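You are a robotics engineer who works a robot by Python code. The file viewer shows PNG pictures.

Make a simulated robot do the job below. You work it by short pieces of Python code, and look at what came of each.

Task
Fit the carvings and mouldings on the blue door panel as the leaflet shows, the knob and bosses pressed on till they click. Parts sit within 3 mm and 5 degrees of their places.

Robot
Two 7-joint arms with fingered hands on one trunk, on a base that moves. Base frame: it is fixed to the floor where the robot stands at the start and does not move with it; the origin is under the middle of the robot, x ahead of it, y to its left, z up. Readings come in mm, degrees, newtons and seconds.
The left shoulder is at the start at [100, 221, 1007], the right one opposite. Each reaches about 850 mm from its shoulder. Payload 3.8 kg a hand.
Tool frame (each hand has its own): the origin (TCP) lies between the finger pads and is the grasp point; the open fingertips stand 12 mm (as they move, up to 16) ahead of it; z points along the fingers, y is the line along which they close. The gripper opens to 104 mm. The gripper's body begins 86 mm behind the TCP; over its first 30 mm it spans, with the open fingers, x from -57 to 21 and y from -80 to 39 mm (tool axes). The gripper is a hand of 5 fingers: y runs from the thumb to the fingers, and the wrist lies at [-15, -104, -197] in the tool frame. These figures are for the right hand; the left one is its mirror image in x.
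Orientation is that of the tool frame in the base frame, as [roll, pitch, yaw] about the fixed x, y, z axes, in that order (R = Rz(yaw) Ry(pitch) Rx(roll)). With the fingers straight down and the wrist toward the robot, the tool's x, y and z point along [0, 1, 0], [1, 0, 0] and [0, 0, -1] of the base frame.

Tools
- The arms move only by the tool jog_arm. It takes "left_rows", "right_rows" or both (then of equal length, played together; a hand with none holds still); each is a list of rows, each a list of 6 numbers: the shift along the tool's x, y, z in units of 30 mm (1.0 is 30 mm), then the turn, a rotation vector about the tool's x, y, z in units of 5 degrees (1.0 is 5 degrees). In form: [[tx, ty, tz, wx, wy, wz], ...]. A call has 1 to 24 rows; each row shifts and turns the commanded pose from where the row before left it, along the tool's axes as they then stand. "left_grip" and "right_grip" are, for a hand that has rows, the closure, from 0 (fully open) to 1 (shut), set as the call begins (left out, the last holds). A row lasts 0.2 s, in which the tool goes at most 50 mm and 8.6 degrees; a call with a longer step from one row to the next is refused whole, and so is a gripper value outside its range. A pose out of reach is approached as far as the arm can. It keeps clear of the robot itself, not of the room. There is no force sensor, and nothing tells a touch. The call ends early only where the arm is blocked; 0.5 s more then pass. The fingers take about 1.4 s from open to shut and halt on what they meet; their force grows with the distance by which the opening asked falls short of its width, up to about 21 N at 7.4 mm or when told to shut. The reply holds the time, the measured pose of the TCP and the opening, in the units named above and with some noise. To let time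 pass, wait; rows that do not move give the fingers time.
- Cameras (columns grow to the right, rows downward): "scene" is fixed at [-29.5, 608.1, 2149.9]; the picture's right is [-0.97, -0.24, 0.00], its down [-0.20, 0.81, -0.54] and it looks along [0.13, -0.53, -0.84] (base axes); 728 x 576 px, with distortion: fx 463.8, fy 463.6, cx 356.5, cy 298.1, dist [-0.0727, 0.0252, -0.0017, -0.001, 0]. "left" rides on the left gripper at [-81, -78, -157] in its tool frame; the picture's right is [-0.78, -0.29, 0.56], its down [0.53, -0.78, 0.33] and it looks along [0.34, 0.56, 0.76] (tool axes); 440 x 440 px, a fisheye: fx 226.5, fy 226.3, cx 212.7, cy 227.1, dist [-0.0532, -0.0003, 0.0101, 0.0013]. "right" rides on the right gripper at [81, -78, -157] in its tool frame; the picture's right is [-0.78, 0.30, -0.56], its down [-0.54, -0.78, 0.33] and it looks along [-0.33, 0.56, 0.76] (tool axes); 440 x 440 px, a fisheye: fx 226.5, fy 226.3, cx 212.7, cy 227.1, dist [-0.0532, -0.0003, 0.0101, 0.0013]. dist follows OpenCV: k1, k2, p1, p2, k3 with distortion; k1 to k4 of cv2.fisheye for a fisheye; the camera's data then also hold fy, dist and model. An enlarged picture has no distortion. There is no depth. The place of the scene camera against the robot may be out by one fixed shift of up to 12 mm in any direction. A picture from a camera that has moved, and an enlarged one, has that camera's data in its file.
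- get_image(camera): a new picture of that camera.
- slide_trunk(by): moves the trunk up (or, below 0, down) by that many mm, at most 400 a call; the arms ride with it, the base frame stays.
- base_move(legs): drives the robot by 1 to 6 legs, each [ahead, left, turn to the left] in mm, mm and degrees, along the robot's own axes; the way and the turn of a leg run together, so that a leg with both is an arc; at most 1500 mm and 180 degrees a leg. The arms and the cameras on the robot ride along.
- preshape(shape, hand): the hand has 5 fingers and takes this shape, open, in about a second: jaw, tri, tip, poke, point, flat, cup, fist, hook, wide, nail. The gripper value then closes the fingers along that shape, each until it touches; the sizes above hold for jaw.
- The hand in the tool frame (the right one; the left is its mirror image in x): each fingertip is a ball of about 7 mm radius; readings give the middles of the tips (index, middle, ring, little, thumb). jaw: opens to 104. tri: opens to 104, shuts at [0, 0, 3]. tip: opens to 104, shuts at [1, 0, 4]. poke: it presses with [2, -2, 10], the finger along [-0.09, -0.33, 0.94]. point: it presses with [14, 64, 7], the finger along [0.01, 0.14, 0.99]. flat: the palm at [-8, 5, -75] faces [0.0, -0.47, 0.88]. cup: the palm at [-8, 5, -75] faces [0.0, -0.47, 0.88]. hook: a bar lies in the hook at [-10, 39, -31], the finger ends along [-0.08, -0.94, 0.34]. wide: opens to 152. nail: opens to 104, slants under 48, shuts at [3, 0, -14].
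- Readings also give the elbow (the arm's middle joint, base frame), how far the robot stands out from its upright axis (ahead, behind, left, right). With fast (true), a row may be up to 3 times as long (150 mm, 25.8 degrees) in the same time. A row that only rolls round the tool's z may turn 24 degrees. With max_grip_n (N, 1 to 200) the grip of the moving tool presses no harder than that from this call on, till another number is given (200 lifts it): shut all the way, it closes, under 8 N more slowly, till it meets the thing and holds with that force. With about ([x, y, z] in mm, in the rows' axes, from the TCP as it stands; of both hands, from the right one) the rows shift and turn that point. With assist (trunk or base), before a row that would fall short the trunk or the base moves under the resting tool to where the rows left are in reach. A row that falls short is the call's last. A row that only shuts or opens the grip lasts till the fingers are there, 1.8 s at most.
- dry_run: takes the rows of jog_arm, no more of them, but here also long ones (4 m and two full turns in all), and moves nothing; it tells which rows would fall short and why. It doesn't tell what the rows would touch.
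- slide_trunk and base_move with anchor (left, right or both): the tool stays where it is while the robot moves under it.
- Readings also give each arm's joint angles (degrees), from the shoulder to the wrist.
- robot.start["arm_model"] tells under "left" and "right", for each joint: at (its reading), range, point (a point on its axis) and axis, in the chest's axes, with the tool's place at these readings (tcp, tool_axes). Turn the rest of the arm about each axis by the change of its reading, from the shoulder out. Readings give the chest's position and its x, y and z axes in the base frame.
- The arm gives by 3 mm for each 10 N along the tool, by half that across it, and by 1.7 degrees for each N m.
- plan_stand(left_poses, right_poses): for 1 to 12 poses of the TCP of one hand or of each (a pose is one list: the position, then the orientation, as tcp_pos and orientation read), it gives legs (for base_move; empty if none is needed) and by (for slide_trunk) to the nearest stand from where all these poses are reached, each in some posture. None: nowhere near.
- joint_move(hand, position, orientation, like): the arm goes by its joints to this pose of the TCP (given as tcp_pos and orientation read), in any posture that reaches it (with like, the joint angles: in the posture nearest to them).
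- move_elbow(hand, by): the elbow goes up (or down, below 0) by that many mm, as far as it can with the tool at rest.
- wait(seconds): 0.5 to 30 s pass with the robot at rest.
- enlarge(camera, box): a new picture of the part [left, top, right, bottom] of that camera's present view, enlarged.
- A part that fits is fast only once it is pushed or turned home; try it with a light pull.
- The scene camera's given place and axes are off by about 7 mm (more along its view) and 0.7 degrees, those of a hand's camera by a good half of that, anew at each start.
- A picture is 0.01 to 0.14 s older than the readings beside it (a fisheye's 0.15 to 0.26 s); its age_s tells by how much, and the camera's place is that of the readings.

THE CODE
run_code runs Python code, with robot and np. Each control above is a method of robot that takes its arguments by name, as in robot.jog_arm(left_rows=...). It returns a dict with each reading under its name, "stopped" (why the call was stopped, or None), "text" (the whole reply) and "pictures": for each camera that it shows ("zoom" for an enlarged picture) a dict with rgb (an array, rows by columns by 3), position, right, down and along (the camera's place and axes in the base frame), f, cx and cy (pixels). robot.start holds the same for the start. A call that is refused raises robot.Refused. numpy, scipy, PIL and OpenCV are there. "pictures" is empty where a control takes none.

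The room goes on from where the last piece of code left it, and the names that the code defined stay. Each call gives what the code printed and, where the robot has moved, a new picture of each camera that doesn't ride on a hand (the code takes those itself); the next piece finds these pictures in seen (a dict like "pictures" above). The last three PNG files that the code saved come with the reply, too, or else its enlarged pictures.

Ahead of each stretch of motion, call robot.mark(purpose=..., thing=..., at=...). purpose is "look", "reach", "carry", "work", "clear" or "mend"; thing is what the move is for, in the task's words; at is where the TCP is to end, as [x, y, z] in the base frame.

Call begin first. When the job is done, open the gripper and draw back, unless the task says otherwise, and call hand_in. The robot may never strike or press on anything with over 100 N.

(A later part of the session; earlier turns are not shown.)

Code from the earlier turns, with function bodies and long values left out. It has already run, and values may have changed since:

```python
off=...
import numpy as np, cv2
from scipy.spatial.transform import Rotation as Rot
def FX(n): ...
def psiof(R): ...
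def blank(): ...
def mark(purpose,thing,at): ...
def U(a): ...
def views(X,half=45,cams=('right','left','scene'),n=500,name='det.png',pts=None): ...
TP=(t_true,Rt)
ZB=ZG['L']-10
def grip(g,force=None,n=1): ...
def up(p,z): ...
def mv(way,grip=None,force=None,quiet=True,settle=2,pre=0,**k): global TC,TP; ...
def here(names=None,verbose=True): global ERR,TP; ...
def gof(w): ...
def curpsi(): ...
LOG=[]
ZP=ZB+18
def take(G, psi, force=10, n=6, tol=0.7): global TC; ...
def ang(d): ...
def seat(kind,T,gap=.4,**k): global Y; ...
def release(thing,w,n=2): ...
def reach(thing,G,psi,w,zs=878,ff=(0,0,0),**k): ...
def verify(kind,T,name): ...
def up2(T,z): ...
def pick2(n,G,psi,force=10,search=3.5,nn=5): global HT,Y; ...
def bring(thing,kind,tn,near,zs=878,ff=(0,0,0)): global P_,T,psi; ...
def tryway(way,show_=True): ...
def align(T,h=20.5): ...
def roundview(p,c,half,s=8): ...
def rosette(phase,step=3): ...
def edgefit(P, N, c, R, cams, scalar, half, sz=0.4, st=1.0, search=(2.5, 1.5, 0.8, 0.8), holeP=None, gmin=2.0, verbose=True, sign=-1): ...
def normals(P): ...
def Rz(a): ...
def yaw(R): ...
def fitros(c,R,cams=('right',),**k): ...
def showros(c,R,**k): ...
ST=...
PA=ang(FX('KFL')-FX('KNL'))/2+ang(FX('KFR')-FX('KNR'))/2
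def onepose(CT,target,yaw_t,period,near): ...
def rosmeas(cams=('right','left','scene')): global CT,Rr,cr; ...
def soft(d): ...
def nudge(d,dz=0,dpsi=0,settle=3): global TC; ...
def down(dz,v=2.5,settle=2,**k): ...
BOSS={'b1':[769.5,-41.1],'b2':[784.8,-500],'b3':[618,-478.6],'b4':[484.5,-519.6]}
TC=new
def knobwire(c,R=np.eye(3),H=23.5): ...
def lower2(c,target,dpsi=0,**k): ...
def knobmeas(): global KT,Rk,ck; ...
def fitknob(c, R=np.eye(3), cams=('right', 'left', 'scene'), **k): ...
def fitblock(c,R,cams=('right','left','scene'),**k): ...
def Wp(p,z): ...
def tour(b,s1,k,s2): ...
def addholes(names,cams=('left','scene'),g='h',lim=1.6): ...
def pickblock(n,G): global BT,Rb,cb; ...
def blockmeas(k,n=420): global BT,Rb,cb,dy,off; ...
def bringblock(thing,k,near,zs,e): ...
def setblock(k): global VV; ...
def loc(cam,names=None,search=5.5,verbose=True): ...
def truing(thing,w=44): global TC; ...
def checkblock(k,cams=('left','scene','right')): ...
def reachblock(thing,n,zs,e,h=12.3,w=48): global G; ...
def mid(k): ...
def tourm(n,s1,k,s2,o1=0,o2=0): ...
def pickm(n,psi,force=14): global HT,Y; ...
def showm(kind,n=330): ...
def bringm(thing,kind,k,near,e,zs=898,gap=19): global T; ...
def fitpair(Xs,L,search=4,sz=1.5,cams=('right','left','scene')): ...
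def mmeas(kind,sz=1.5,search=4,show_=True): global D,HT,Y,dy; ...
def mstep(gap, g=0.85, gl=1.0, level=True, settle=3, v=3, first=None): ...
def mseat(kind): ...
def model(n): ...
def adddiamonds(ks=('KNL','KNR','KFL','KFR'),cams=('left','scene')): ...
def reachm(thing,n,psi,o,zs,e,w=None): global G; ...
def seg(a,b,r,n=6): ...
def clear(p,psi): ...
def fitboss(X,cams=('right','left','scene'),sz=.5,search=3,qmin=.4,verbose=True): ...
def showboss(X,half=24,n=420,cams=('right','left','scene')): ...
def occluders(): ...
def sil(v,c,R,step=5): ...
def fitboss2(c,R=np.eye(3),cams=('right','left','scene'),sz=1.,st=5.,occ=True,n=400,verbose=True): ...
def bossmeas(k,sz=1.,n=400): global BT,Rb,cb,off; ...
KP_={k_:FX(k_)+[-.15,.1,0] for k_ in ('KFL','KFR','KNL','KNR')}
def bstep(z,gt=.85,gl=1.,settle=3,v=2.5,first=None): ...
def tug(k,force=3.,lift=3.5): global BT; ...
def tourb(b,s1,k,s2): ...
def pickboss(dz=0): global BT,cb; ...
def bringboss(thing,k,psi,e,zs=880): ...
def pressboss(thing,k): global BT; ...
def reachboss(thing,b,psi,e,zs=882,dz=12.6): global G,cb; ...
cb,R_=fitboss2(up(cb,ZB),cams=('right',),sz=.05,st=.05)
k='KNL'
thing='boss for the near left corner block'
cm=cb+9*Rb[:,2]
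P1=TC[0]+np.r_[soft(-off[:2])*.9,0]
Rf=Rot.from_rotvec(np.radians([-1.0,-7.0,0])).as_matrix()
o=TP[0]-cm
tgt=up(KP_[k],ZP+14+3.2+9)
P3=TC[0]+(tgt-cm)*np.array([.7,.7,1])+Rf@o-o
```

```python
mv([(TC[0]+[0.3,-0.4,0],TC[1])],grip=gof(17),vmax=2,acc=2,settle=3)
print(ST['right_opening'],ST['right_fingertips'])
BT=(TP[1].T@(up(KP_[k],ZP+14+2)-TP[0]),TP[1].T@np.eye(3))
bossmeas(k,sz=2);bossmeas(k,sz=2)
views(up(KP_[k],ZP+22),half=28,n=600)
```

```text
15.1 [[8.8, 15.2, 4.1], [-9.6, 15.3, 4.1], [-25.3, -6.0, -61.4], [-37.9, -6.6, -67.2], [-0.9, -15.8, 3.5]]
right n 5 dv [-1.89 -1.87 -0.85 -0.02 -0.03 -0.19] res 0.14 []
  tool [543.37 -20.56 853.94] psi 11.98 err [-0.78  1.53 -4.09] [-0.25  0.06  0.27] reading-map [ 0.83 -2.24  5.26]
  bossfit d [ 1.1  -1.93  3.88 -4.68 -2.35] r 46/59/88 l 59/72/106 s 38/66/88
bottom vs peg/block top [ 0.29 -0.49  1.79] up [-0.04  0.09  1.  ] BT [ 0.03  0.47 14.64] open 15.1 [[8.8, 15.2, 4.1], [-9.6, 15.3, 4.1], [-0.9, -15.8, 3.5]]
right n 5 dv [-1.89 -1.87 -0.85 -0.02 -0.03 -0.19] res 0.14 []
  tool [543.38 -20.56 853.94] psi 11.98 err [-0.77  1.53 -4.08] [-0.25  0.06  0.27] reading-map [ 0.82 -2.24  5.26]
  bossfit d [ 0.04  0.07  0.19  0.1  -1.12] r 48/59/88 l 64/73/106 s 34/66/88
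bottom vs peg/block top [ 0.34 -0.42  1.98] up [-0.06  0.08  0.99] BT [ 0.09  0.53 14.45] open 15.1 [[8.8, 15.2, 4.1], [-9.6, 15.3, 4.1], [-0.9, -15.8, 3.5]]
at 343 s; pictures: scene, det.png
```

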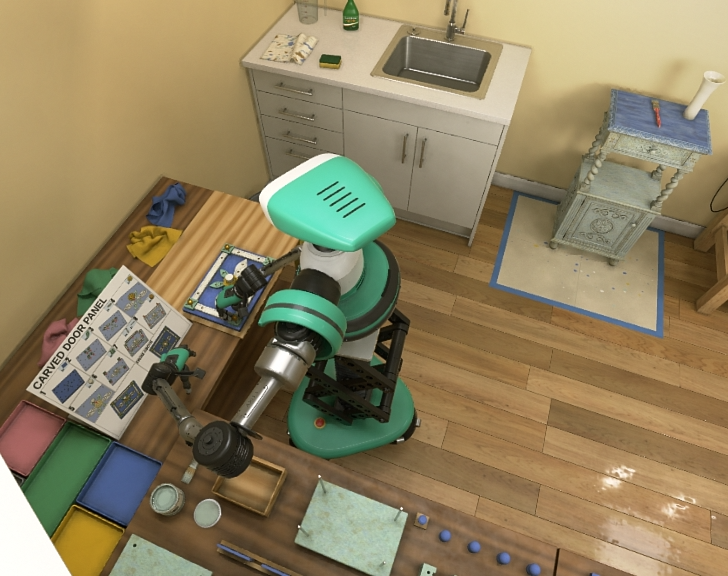

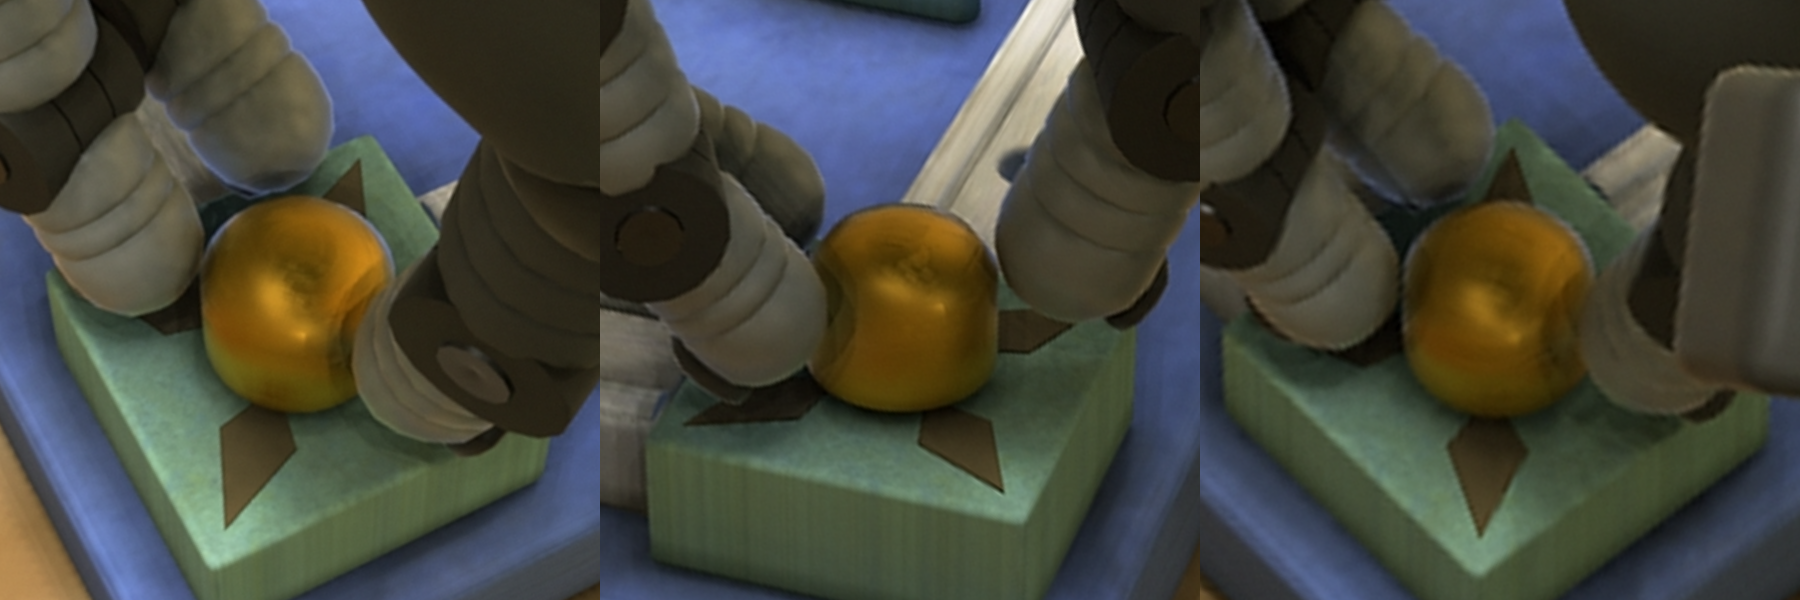

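```python
e0=ERR[0][2]
mv([(TC[0]-[0,0,7.5],TC[1])],grip=1.0,force=15,pre=2,vmax=3,acc=2,settle=2)
print(ST['right_opening'],ST['right_fingertips'])
here(verbose=False)
BT=(TP[1].T@(up(KP_[k],ZP+14+.6)-TP[0]),TP[1].T@np.eye(3))
bossmeas(k,sz=2);bossmeas(k,sz=2);print('press N',(ERR[0][2]-e0)/.3)
views(up(KP_[k],ZP+22),half=28,n=600)
```

```text
9.8 [[8.8, 10.9, 4.0], [-8.9, 10.0, 2.8], [-25.2, -6.2, -59.5], [-35.6, -8.1, -66.7], [-1.1, -13.1, 2.9]]
right n 6 dv [-3.76 -2.39 -2.33 -0.03 -0.03 -0.16] res 0.09 []
  tool [544.03 -20.49 851.73] psi 12.07 err [-0.12  1.6   1.2 ] [-0.09 -0.24  0.35] reading-map [ 1.77 -2.91  5.37]
  bossfit d [ 0.39  0.32  0.19 -1.    0.12] r 30/30/94 l 57/57/108 s 23/34/90
bottom vs peg/block top [0.39 0.32 0.79] up [0.   0.02 1.  ] BT [ 0.85 -0.02 13.44] open 9.8 [[8.8, 10.9, 4.0], [-8.9, 10.0, 2.8], [-1.1, -13.1, 2.9]]
right n 6 dv [-3.76 -2.39 -2.32 -0.03 -0.03 -0.16] res 0.09 []
  tool [544.03 -20.5  851.72] psi 12.07 err [-0.12  1.6   1.2 ] [-0.09 -0.24  0.35] reading-map [ 1.77 -2.9   5.38]
  bossfit d [-0.01 -0.01  0.05 -0.34 -0.08] r 27/28/94 l 56/57/108 s 26/36/90
bottom vs peg/block top [0.39 0.31 0.83] up [0.   0.02 1.  ] BT [ 0.85 -0.03 13.39] open 9.8 [[8.8, 10.9, 4.0], [-8.9, 10.0, 2.8], [-1.1, -13.1, 2.9]]
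press N 17.605063463226998
at 345 s; pictures: scene, det.png
```

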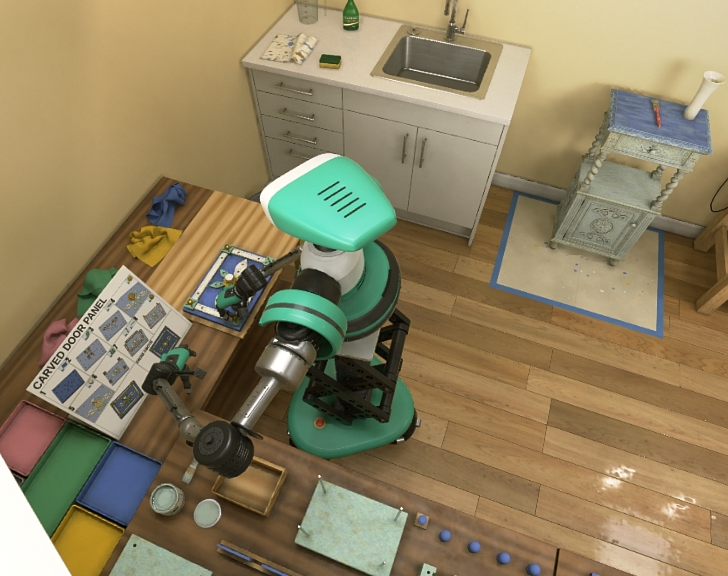

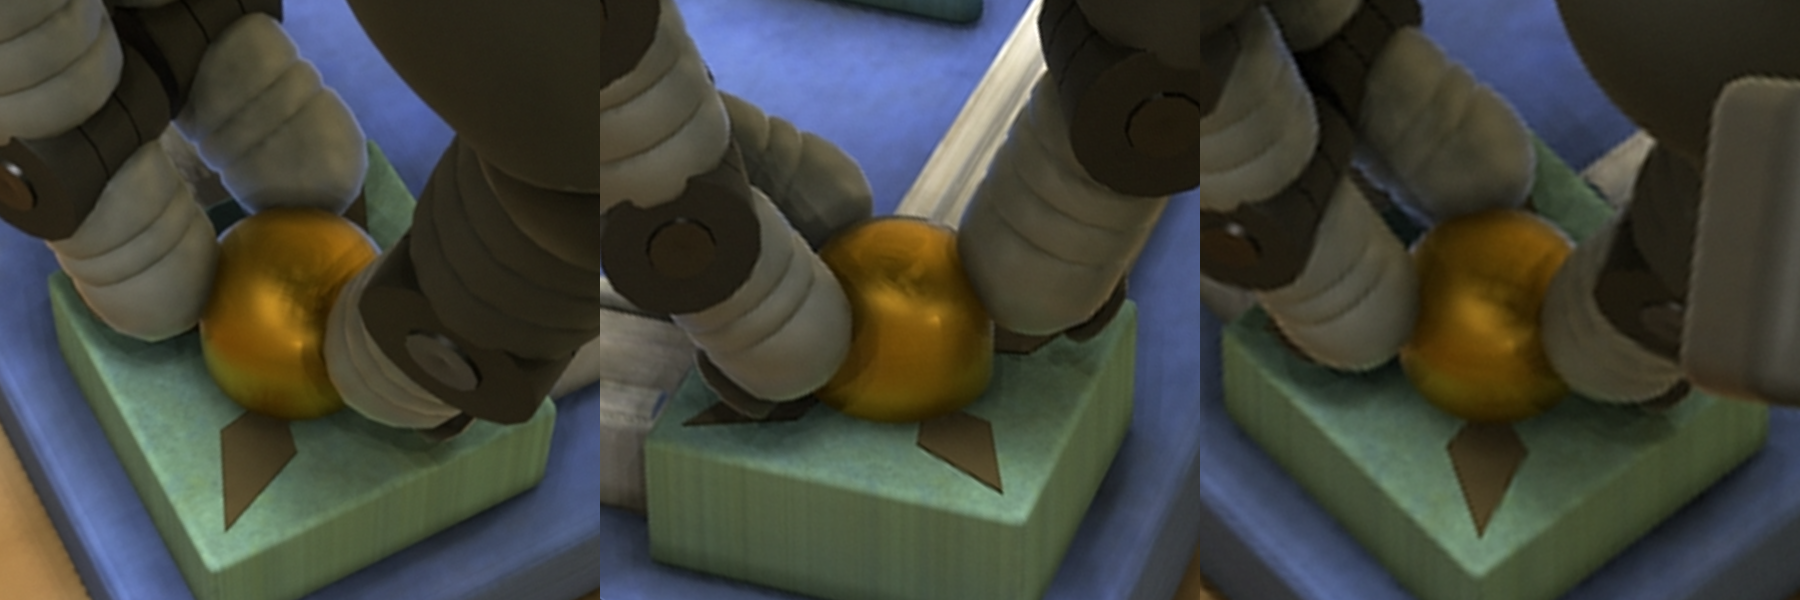

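```python
def gap(k,cams=('left','right','scene')):
    c1,R1=fitblock(up(FX(k),ZP+14),Rz(PA),cams,sz=1,st=.3,verbose=False)
    c2,R2=fitboss2(up(KP_[k],ZP+14.5),cams=cams,sz=2,st=.05,verbose=False)
    print(k,'block',c1-up(FX(k),ZP+14),'boss',c2-up(KP_[k],ZP+14),'diff',c2-c1)
gap('KNL');gap('KNL',('left','right'));gap('KFL');gap('KFR');blank()
```

```text
KNL block [ 0.27  0.22 -0.16] boss [0.43 0.36 0.71] diff [0.01 0.23 0.88]
KNL block [ 0.28  0.2  -0.18] boss [0.45 0.32 0.7 ] diff [0.02 0.23 0.88]
KFL block [-0.63 -0.57 -0.31] boss [ 0.47 -0.61  0.32] diff [0.94 0.06 0.63]
KFR block [-1.11  0.24  0.25] boss [-0.65 -0.08  0.66] diff [ 0.32 -0.22  0.41]
at 345 s; pictures: det.png, x.png
```

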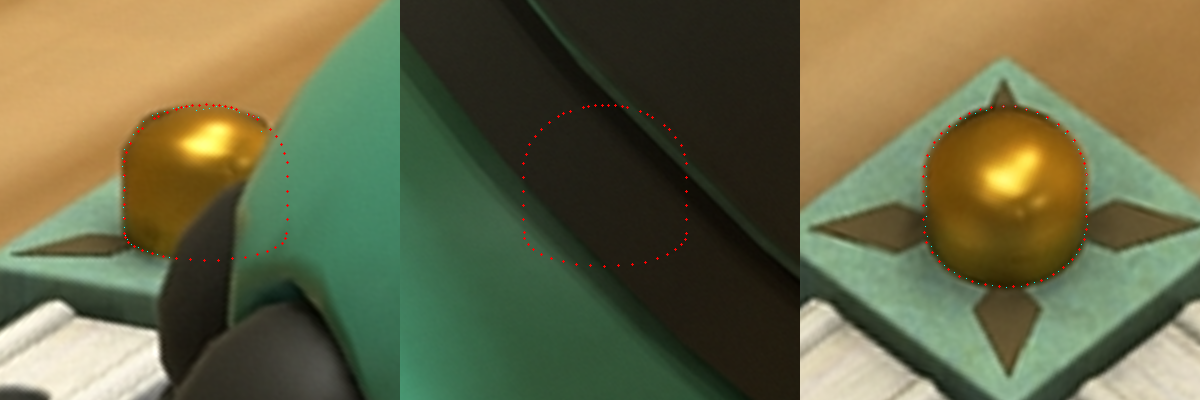

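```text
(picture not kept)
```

```python
def pulltest(k,thing,e0):
    global BT
    mark('work','light pull on the '+thing,up(KP_[k],ZP+14+12.5))
    mv([(up(TC[0],ZP+14+12.4-e0),TC[1])],grip=gof(16),vmax=2,acc=2,settle=1)
    grip(1.0,force=3,n=5)
    here(verbose=False);z0=TP[0][2];print('TCP above block',z0-ZP-14,'err',ERR[0])
    BT=(TP[1].T@(up(KP_[k],ZP+14+.6)-TP[0]),TP[1].T@np.eye(3));bossmeas(k,sz=2);o0=off.copy()
    tug(k,lift=2.4)
    print('tool rose',TP[0][2]-z0,'boss rose',off[2]-o0[2])
pulltest(k,thing,e0)
views(up(KP_[k],ZP+22),half=28,n=600)
```

```text
open 11.6 tips [[9.3, 13.6, 4.0], [-8.5, 12.4, 4.4], [-1.2, -13.7, 2.7]] tcp [546.0, -23.8, 854.7]
TCP above block 11.73721697772362 err [-0.55  1.4  -4.75]
right n 5 dv [-2.83 -2.1  -2.32 -0.04 -0.02 -0.17] res 0.10 []
  tool [543.59 -20.69 849.25] psi 12.04 err [-0.55  1.4  -4.74] [-0.31  0.09  0.33] reading-map [ 2.41 -3.11  5.45]
  bossfit d [ 0.43  0.22  0.38 -1.69 -1.67] r 38/47/90 l 58/62/108 s 34/55/90
bottom vs peg/block top [0.43 0.23 0.99] up [-0.03  0.03  1.  ] BT [ 0.91  0.5  10.75] open 11.6 [[9.3, 13.6, 4.0], [-8.5, 12.4, 4.4], [-1.2, -13.7, 2.7]]
right n 5 dv [-3.63 -1.3  -0.93 -0.03 -0.06 -0.25] res 0.12 []
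  tool [544.1  -20.69 850.39] psi 12.02 err [-0.05  1.4  -5.99] [-0.34  0.1   0.31] reading-map [ 2.6  -2.51  4.11]
  bossfit d [-0.07  0.37  2.26 -0.98 -0.88] r 39/50/93 l 57/60/108 s 36/51/90
bottom vs peg/block top [0.4  0.29 1.01] up [-0.01  0.02  1.  ] BT [ 1.07  0.02 11.89] open 10.9 [[9.3, 13.6, 4.0], [-8.9, 10.7, 4.4], [-1.2, -13.7, 2.7]]
tool rose 1.1532582353016778 boss rose 0.02153660356191267
at 349 s; pictures: scene, det.png
```

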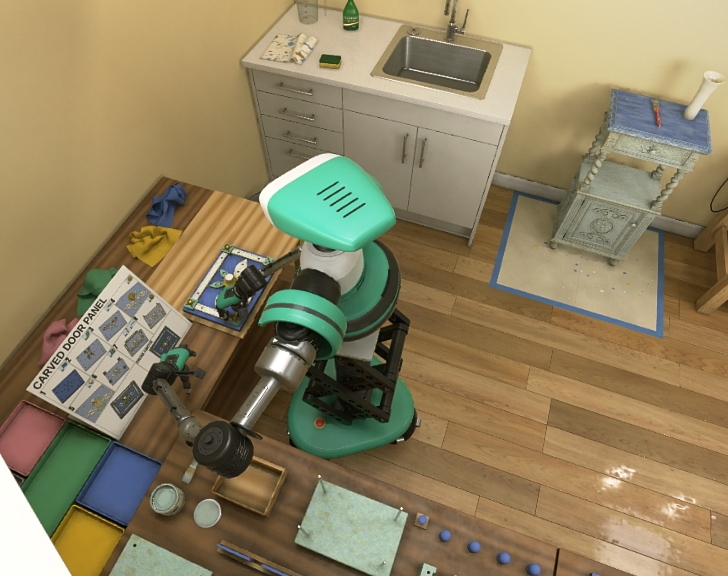

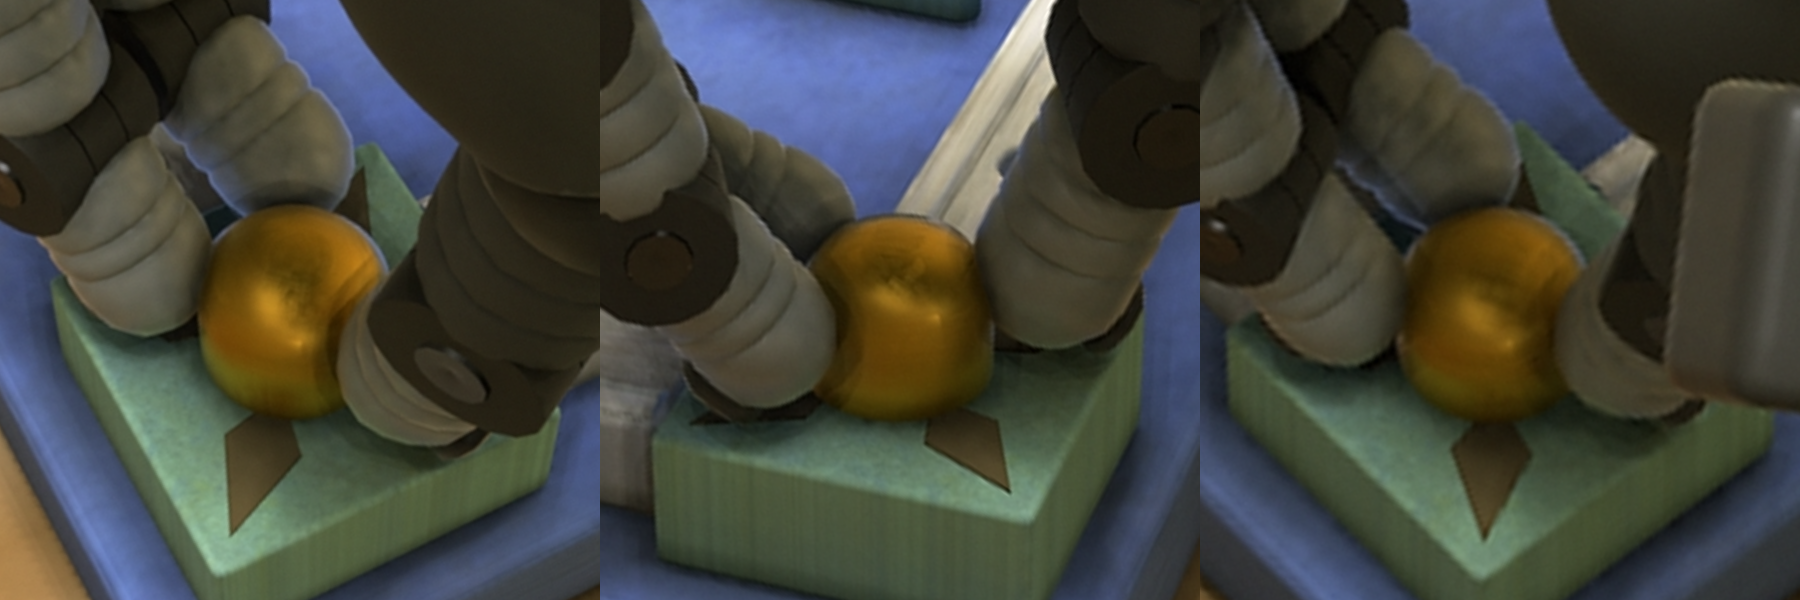

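```python
z0=TP[0][2];o0=off.copy();r0=ST['right_tcp_pos']
tug(k,lift=2.2)
print('tool rose',TP[0][2]-z0,'boss rose',off[2]-o0[2],r0,ST['right_tcp_pos'])
views(up(KP_[k],ZP+22),half=28,n=600)
```

```text
right n 6 dv [-3.09 -1.91 -2.11 -0.03 -0.02 -0.17] res 0.10 []
  tool [544.2  -20.56 854.51] psi 12.00 err [ 0.05  1.53 -4.07] [-0.31  0.14  0.29] reading-map [ 2.   -2.14  4.49]
  bossfit d [ 0.4   0.19 -1.06 -0.45 -0.8 ] r 27/27/90 l 54/54/108 s 26/35/90
bottom vs peg/block top [0.46 0.23 0.86] up [-0.01  0.01  1.  ] BT [ 0.87  0.04 16.16] open 9.0 [[9.3, 11.1, 4.1], [-9.0, 9.7, 2.9], [-1.6, -12.6, 2.9]]
tool rose 4.120110310725636 boss rose -0.1509003431851852 [546.7, -23.2, 854.5] [546.2, -22.7, 859.0]
at 350 s; pictures: scene, det.png
```

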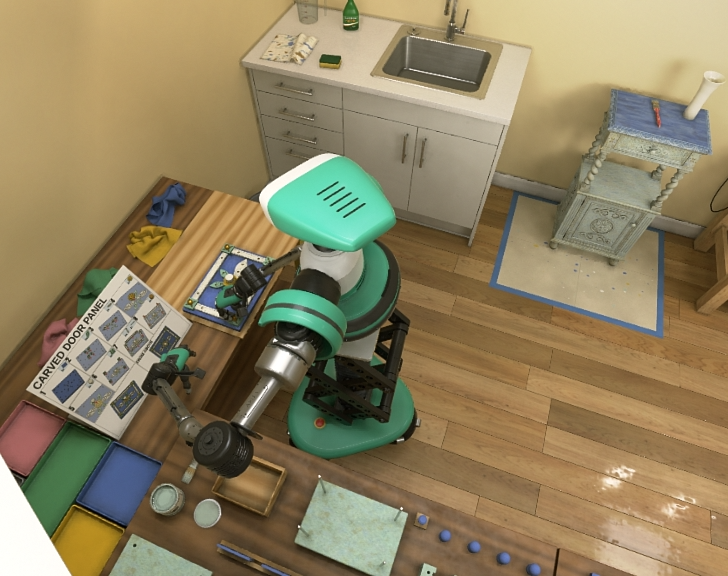

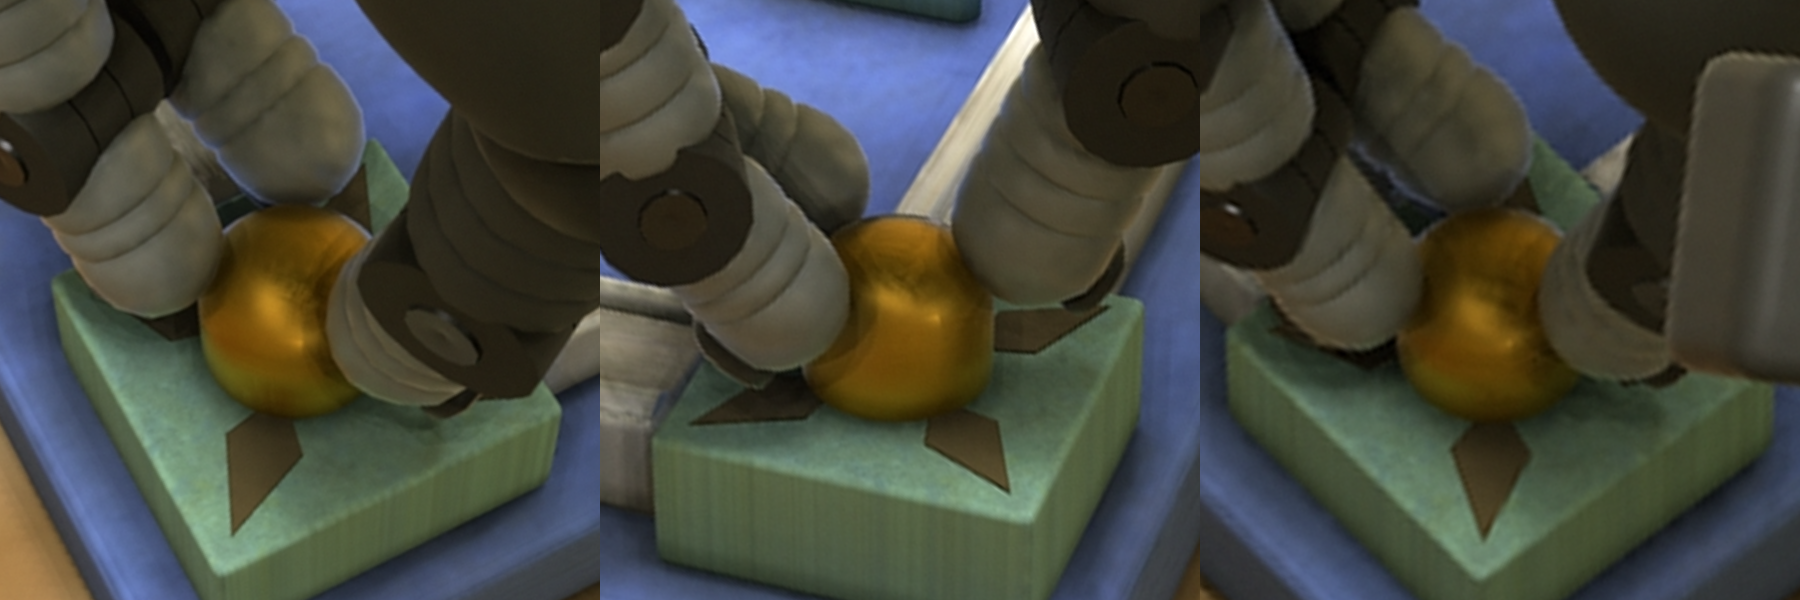

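```python
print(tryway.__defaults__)
for psi,psi2 in ((45,45),(40,30),(52,45)):
    G=np.r_[BOSS['b4'],ZB+12.2+3.5]
    way=[(up(TC[0],876),curpsi()),(up(G,870),psi),(G,psi),(up(G,876),psi),(up(KP_['KNR'],876),psi2),(up(KP_['KNR'],846),psi2)]
    print(psi,psi2,tryway(way,True))
for L in LOG:
    if L[1][1]<-400 and L[1][0]<600: print(L)
```

```text
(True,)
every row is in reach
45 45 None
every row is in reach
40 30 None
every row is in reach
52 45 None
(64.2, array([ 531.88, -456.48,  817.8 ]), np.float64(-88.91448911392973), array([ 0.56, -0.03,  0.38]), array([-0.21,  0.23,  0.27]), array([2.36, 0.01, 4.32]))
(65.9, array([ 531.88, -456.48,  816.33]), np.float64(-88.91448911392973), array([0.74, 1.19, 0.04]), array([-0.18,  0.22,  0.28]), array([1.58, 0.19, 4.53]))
at 350 s; pictures: scene
```

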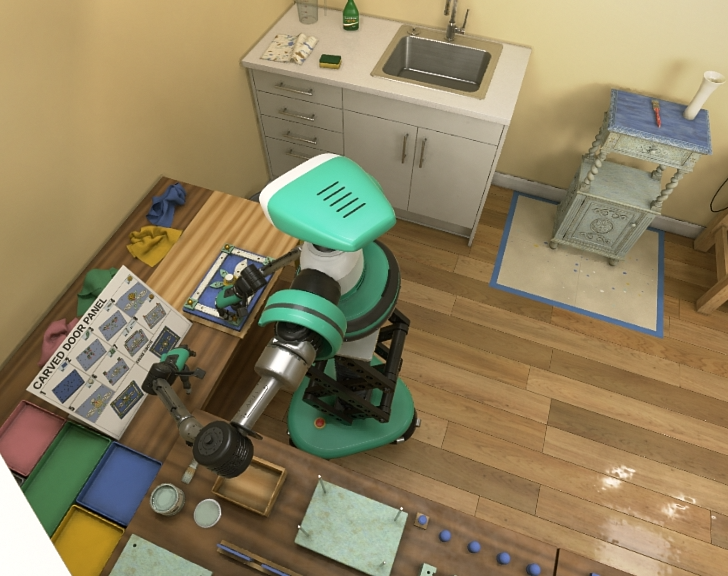

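```python
for psi2 in (15,22):
    G=np.r_[BOSS['b4'],ZB+12.2+3.5];psi=42
    way=[(up(TC[0],876),curpsi()),(up(G,870),psi),(G,psi),(up(G,876),psi),(up(KP_['KNR'],876),psi2),(up(KP_['KNR'],846),psi2)]
    print(psi2,tryway(way,True))
release('boss on the near left corner block',29)
thing='boss for the near right corner block'
reachboss(thing,'b4',42,np.array([1.3,2.0,-3.6]),zs=878,dz=12.2)
views(up(cb,ZB+8),half=32,n=600,cams=('right','left'))
```

```text
every row is in reach
15 None
every row is in reach
22 None
open 28.5 tips [[9.0, 21.3, 3.7], [-9.1, 22.6, 3.6], [0.1, -21.8, 2.5]] tcp [546.4, -22.9, 858.5]
t 355.6 right [ 486.5 -522.3  825.4] rpy [-179.6, -0.1, 132.2] psi 42.2 open 28.5 q [-15 116 -44 106  27  27  45] elb [ 276 -557 1318] 
   tips [[9.0, 21.3, 3.7], [-9.1, 22.6, 3.6], [-24.9, -6.4, -55.3], [-35.5, -8.2, -62.1], [0.1, -21.8, 2.5]]
right n 16 dv [-1.48 -1.49 -1.67  0.12 -0.2  -0.16] res 0.10 []
  tool [ 484.35 -520.75  821.04] psi 42.60 err [ 1.04 -0.71 -0.76] [-0.07  0.41  0.59] reading-map [ 2.15 -1.55  4.36]
  bossfit d [-0.83 -4.15 -0.   -0.    0.  ] r 82/87/94
  bossfit d [-0.03 -0.01 -0.   -0.    0.  ] r 80/87/94
to go [-0.6  -1.45 -3.34]
at 356 s; pictures: scene, det.png
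```

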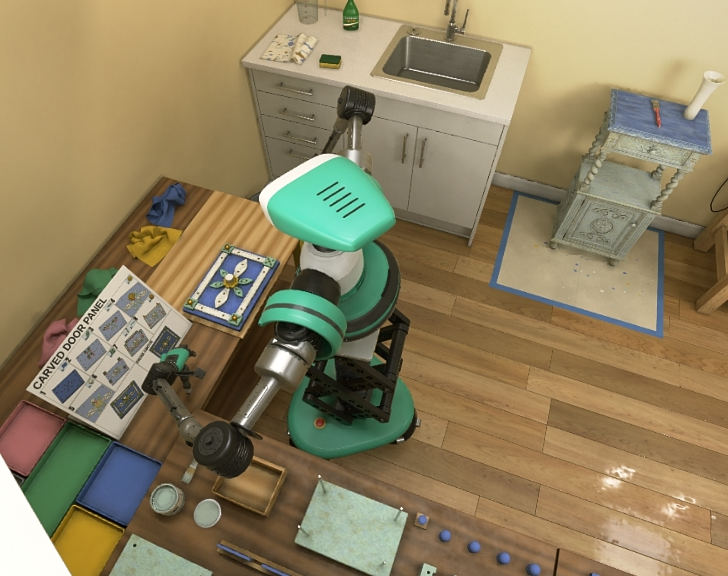

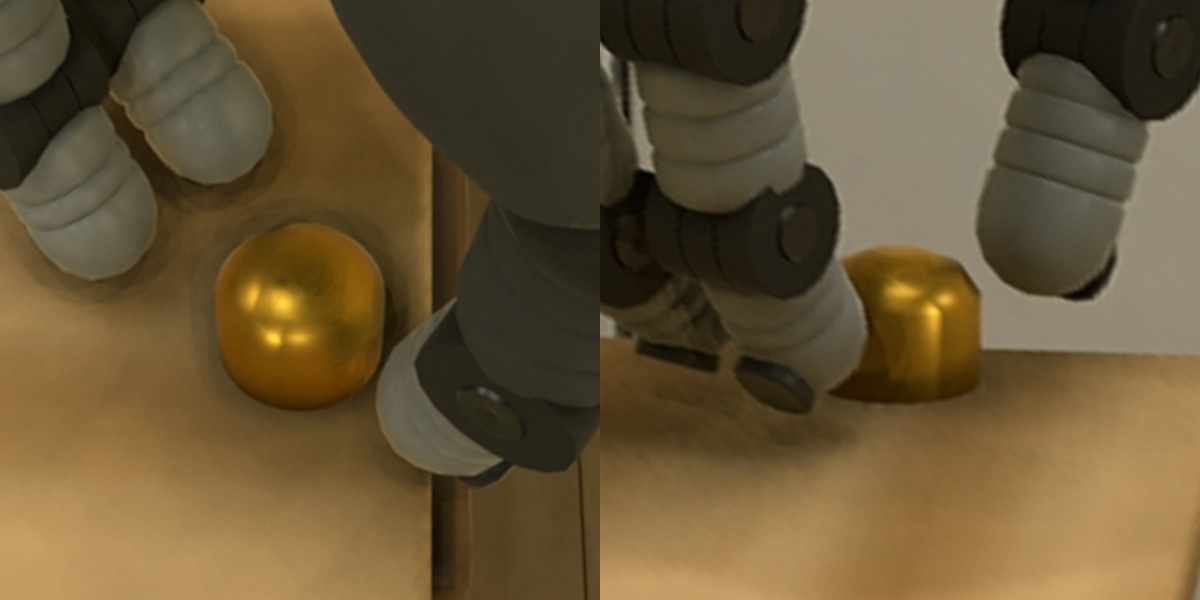

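```python
d=G-TP[0]
nudge(d,dz=d[2]-.2,settle=3)
here();cb,_=fitboss2(cb,cams=('right',),sz=.05,st=.05)
G=up(cb,ZB+11.8)-.8*U(42);print('to go',G-TP[0])
views(up(cb,ZB+8),half=32,n=600,cams=('right','left'))
```

```text
nudge [-0.33 -0.8  -3.54]
right n 16 dv [-1.51 -1.66 -2.63  0.09 -0.26 -0.2 ] res 0.11 []
  tool [ 485.03 -521.77  817.12] psi 42.56 err [ 2.06 -0.94 -1.15] [-0.07  0.34  0.56] reading-map [ 1.37 -2.33  5.08]
  bossfit d [-0.04  0.06  0.   -0.    0.  ] r 84/94/94
to go [-1.32 -0.37  0.18]
at 357 s; pictures: scene, det.png
```

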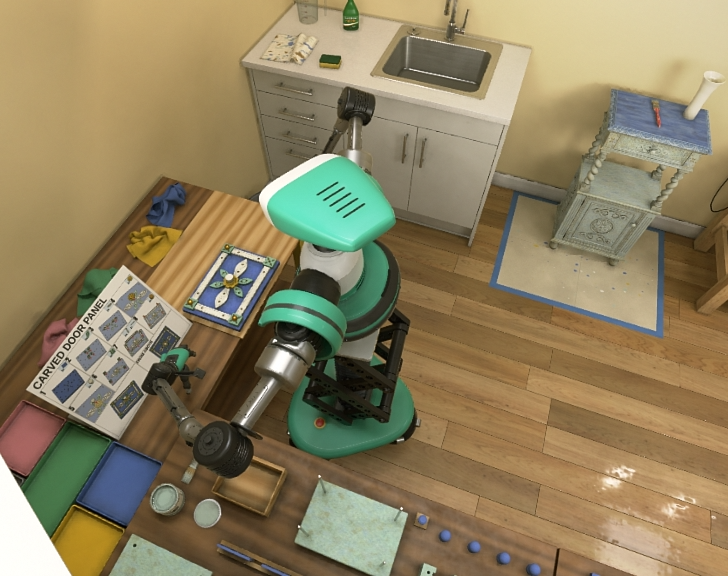

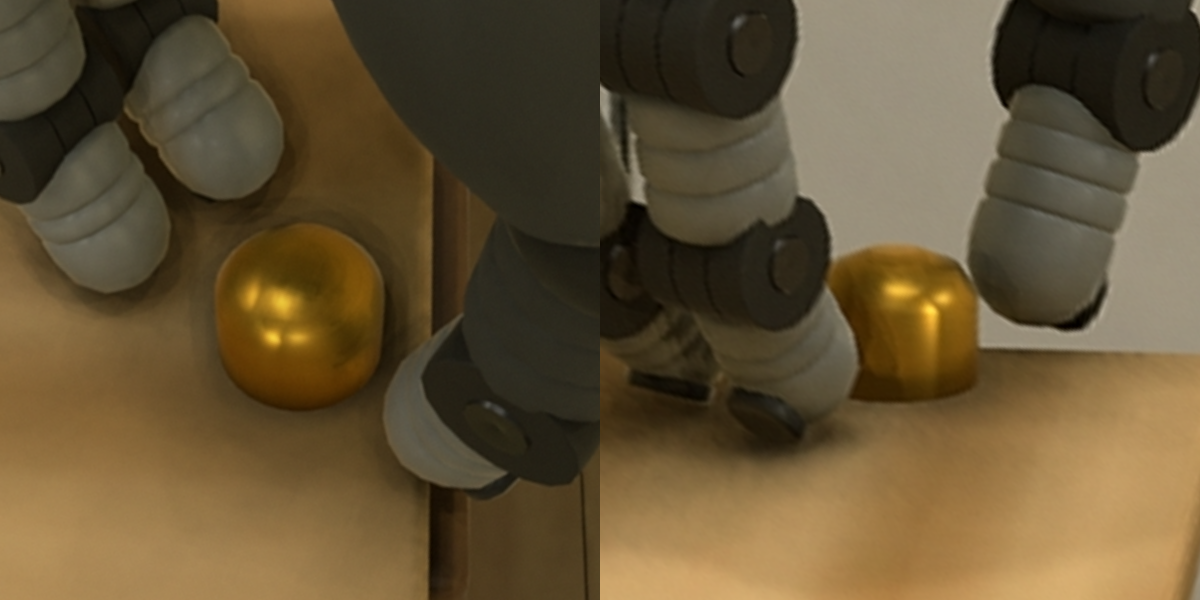

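```python
take(G+[0.5,0.2,0],psiof(TP[1]),6.5,7);here()
cb,R_=fitboss2(up(cb,ZB),cams=('right',),sz=.05,st=.05);BT=(TP[1].T@(cb-TP[0]),TP[1].T@R_);print('BT',BT[0])
views(up(cb,ZB+8),half=32,n=600,cams=('right','left'))
```

```text
corr [0. 0. 0.] 0 open 10.8 tips [[9.3, 11.3, 3.4], [-8.7, 11.6, 2.9], [0.5, -13.1, 3.3]]
right n 17 dv [-1.53 -1.62 -2.79  0.08 -0.27 -0.21] res 0.11 []
  tool [ 484.53 -521.63  817.27] psi 42.58 err [ 1.56 -0.8  -1.  ] [-0.06  0.37  0.58] reading-map [ 1.57 -2.17  5.03]
  bossfit d [1.51 0.14 0.   0.   0.  ] r 34/39/94
BT [-0.78  1.12 11.75]
at 359 s; pictures: scene, det.png
```

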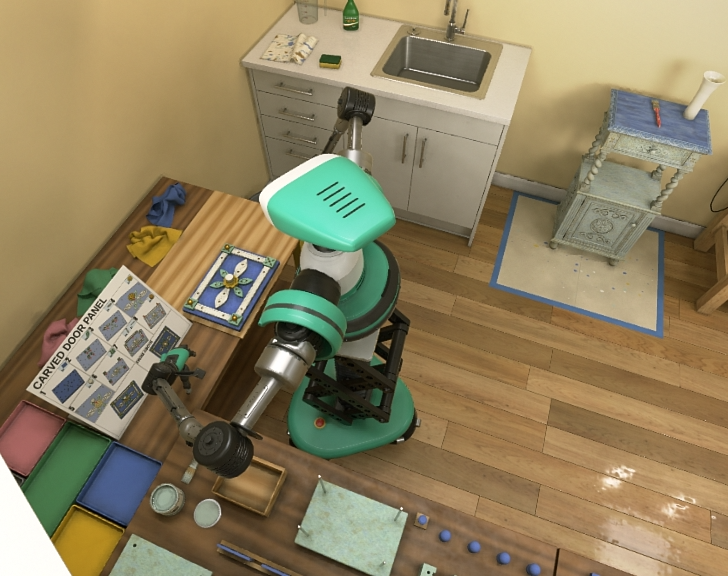

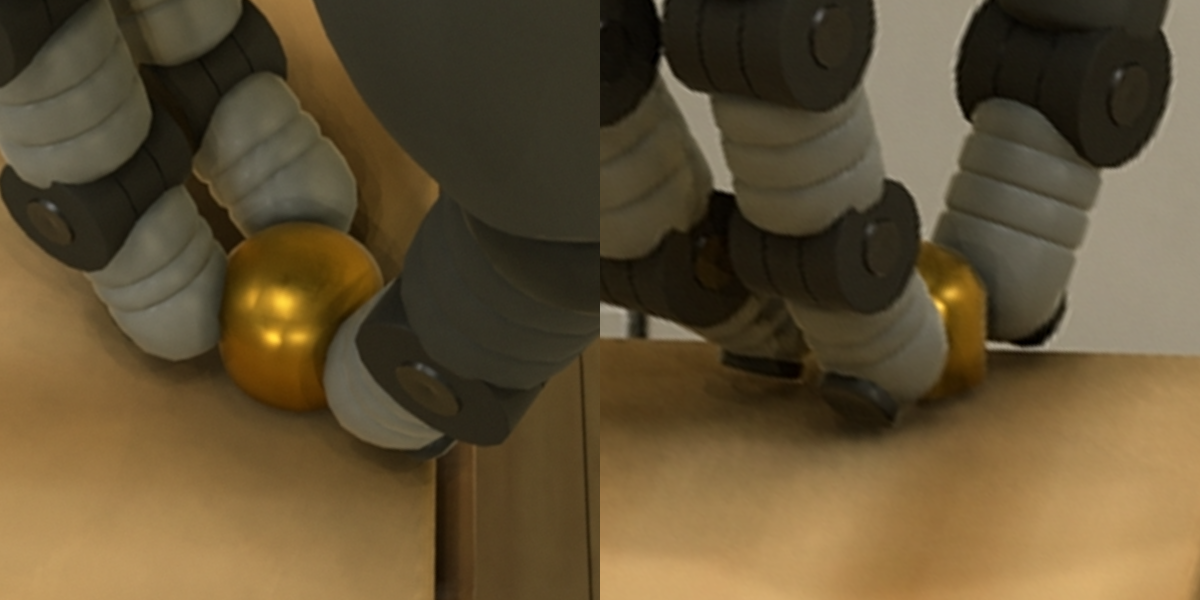

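```python
k='KNR'
bringboss(thing,k,16,np.array([1.0,1.0,-2.8]),zs=878)
bossmeas(k)
views(up(KP_[k],ZP+26),half=32,n=600)
```

```text
t 362.0 right [ 517.4 -272.1  864.4] rpy [-179.8, 0.0, 106.1] psi 16.1 open 10.7 q [ 20  85 -53 143  23 -50  62] elb [ 252 -573 1176] 
   tips [[7.4, 11.3, 3.7], [-8.7, 11.6, 2.9], [-25.2, -5.5, -65.2], [-36.6, -5.7, -70.4], [0.5, -13.1, 3.3]]
right n 16 dv [-1.87 -0.65 -1.47  0.14 -0.13 -0.27] res 0.09 []
  tool [ 515.1  -269.94  861.38] psi 16.42 err [ 1.1  -0.57 -3.47] [-0.07  0.09  0.72] reading-map [ 2.3  -2.16  3.02]
  bossfit d [-0.35  0.13  0.84 -0.5   1.53] r 15/26/96 l 52/53/123 s 13/30/96
bottom vs peg/block top [-0.27 -1.45 12.96] up [0.02 0.01 1.  ] BT [-0.56  0.82 10.91] open 10.7 [[7.4, 11.3, 3.7], [-8.7, 11.6, 2.9], [0.5, -13.1, 3.3]]
right n 16 dv [-1.87 -0.65 -1.47  0.14 -0.13 -0.27] res 0.09 []
  tool [ 515.1  -269.94  861.38] psi 16.42 err [ 1.1  -0.57 -3.47] [-0.07  0.09  0.72] reading-map [ 2.3  -2.16  3.02]
  bossfit d [-0.04  0.07 -0.02  0.29  0.52] r 19/27/96 l 51/52/123 s 14/30/98
bottom vs peg/block top [-0.3  -1.38 12.95] up [0.03 0.01 1.  ] BT [-0.48  0.8  10.93] open 10.7 [[7.4, 11.3, 3.7], [-8.7, 11.6, 2.9], [0.5, -13.1, 3.3]]
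at 362 s; pictures: scene, det.png
```

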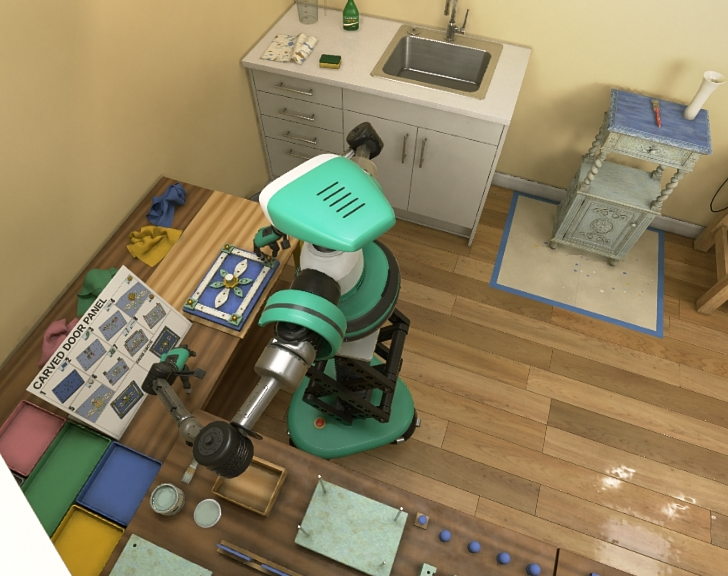

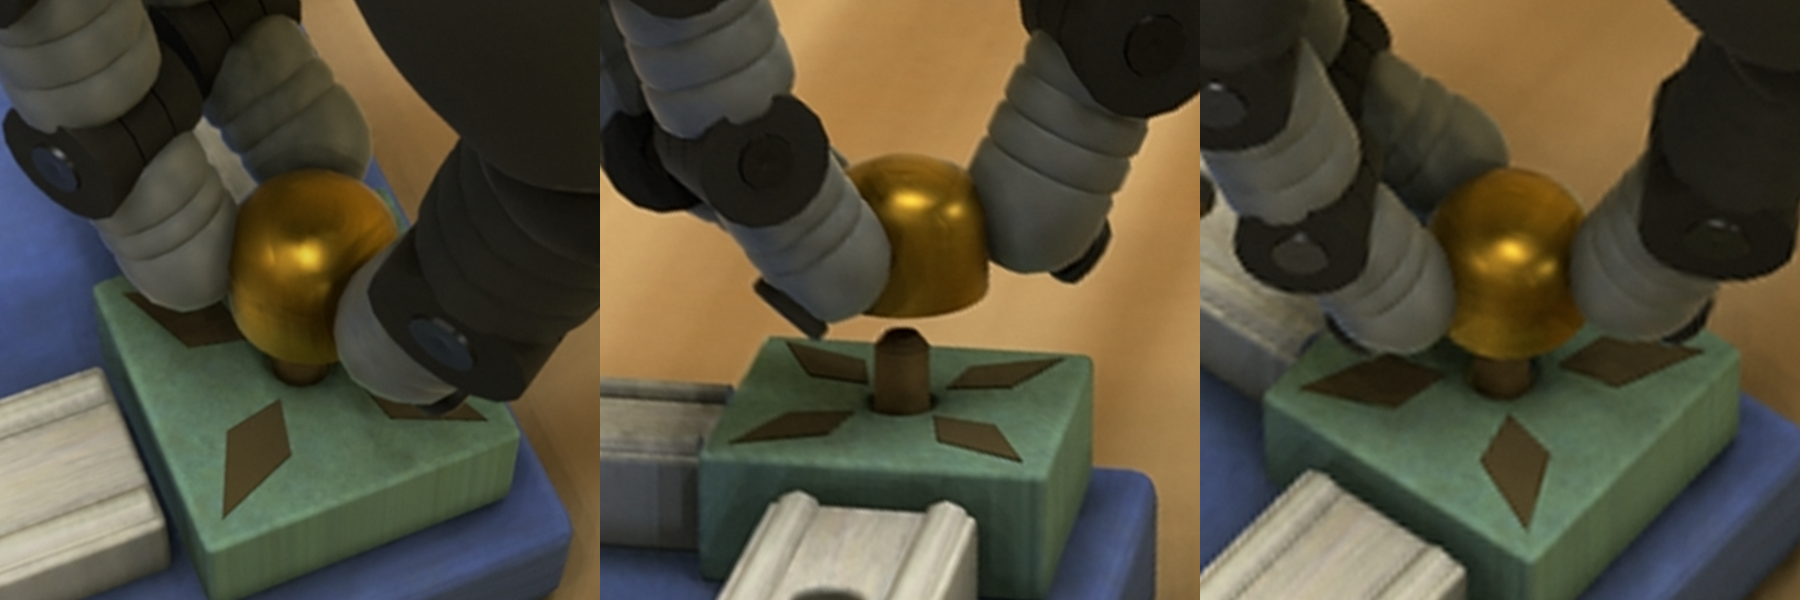

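```python
mark('work',thing,up(KP_[k],ZP+14+13.5))
bstep(5.4,gt=0,gl=1.,first=1.5,settle=2)
bossmeas(k)
views(up(KP_[k],ZP+22),half=28,n=600)
```

```text
step [ 0.17  0.76 -7.55] tilt [ 0. -0.  0.]
right n 16 dv [-2.48 -0.51 -0.73  0.09 -0.07 -0.22] res 0.10 []
  tool [ 515.72 -267.76  854.27] psi 16.46 err [ 1.56  0.85 -3.04] [-0.05  0.12  0.76] reading-map [ 2.58 -2.84  5.03]
  bossfit d [ 0.16 -0.73 -0.17 -5.26 -4.84] r 21/37/88 l 44/53/122 s 4/26/90
bottom vs peg/block top [0.48 0.08 5.67] up [-0.05  0.1   0.99] BT [-1.23  0.74 11.1 ] open 10.2 [[7.4, 11.3, 3.7], [-9.7, 11.2, 4.3], [-0.8, -13.3, 3.1]]
at 363 s; pictures: scene, det.png
```

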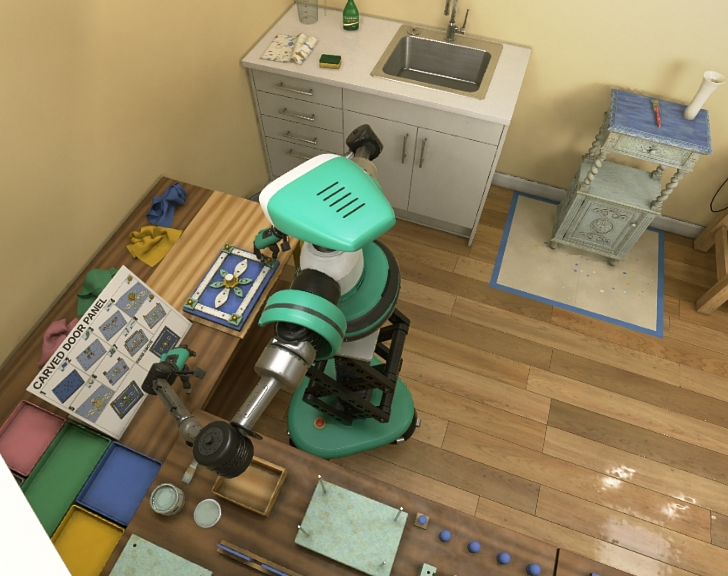

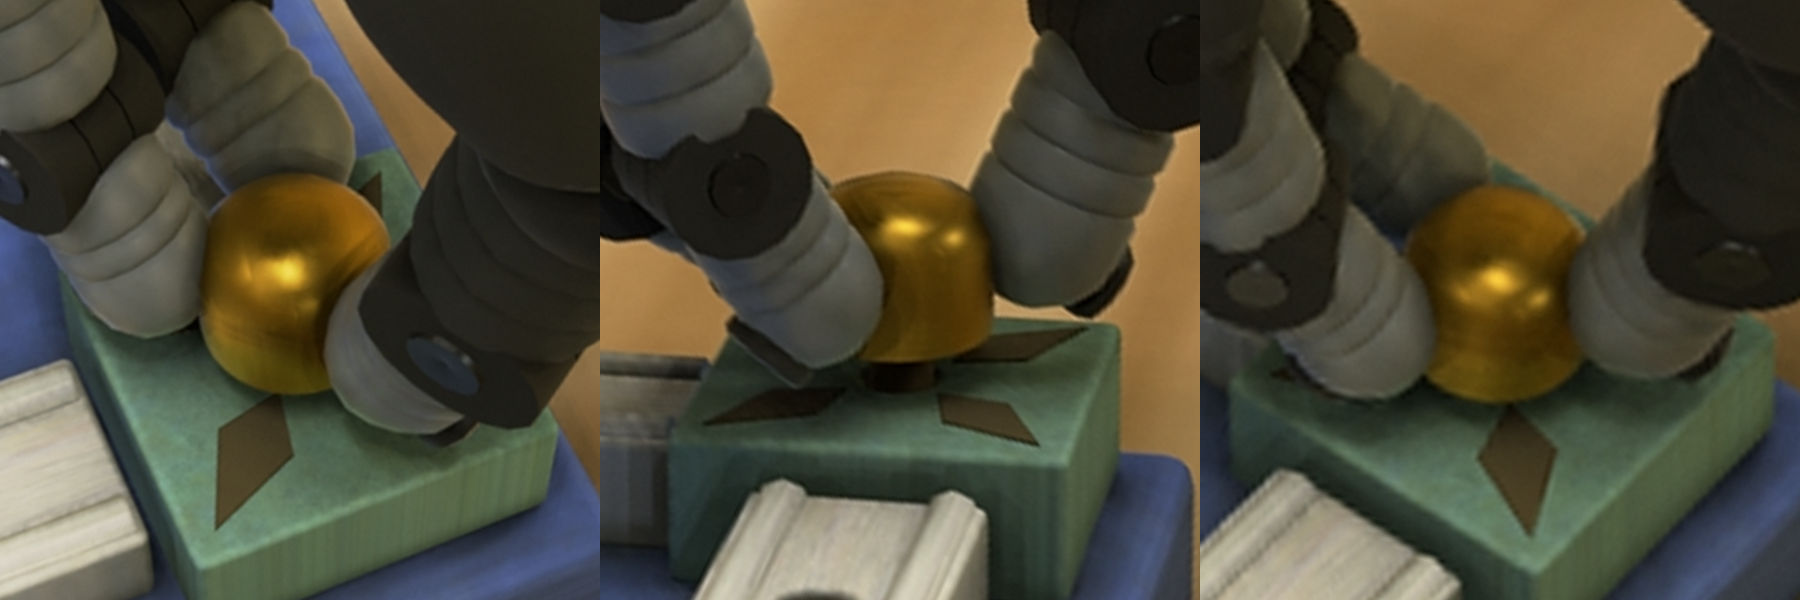

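```python
mv([(TC[0]+[0,-0.6,-.2],TC[1])],grip=gof(17),vmax=2,acc=2,settle=3)
print(ST['right_opening'],ST['right_fingertips'])
here(verbose=False)
BT=(TP[1].T@(up(KP_[k],ZP+14+2)-TP[0]),TP[1].T@np.eye(3))
bossmeas(k,sz=2);bossmeas(k,sz=2)
views(up(KP_[k],ZP+22),half=28,n=600)
```

```text
16.0 [[9.1, 15.0, 3.5], [-8.0, 17.1, 3.6], [-25.2, -7.3, -56.1], [-35.5, -7.7, -61.8], [-0.3, -15.9, 2.8]]
right n 15 dv [-2.71 -0.33 -0.71  0.1  -0.06 -0.24] res 0.10 []
  tool [ 515.8  -267.74  854.01] psi 16.47 err [ 1.63  1.48 -3.09] [-0.06  0.1   0.77] reading-map [ 2.8  -2.86  5.29]
  bossfit d [-0.03 -0.62 -0.18 -3.27 -1.93] r 28/50/90 l 59/74/122 s 29/59/96
bottom vs peg/block top [-0.03 -0.62  1.82] up [-0.03  0.06  1.  ] BT [-1.75 -0.02 14.69] open 16.0 [[9.1, 15.0, 3.5], [-8.0, 17.1, 3.6], [-0.3, -15.9, 2.8]]
right n 15 dv [-2.71 -0.33 -0.71  0.1  -0.06 -0.24] res 0.10 []
  tool [ 515.8  -267.74  854.01] psi 16.48 err [ 1.64  1.48 -3.09] [-0.06  0.1   0.78] reading-map [ 2.8  -2.86  5.29]
  bossfit d [ 0.1   0.06  0.03  0.29 -1.6 ] r 28/50/88 l 51/72/122 s 32/61/94
bottom vs peg/block top [ 0.07 -0.56  1.85] up [-0.06  0.05  1.  ] BT [-1.72  0.1  14.66] open 16.0 [[9.1, 15.0, 3.5], [-8.0, 17.1, 3.6], [-0.3, -15.9, 2.8]]
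at 365 s; pictures: scene, det.png
```

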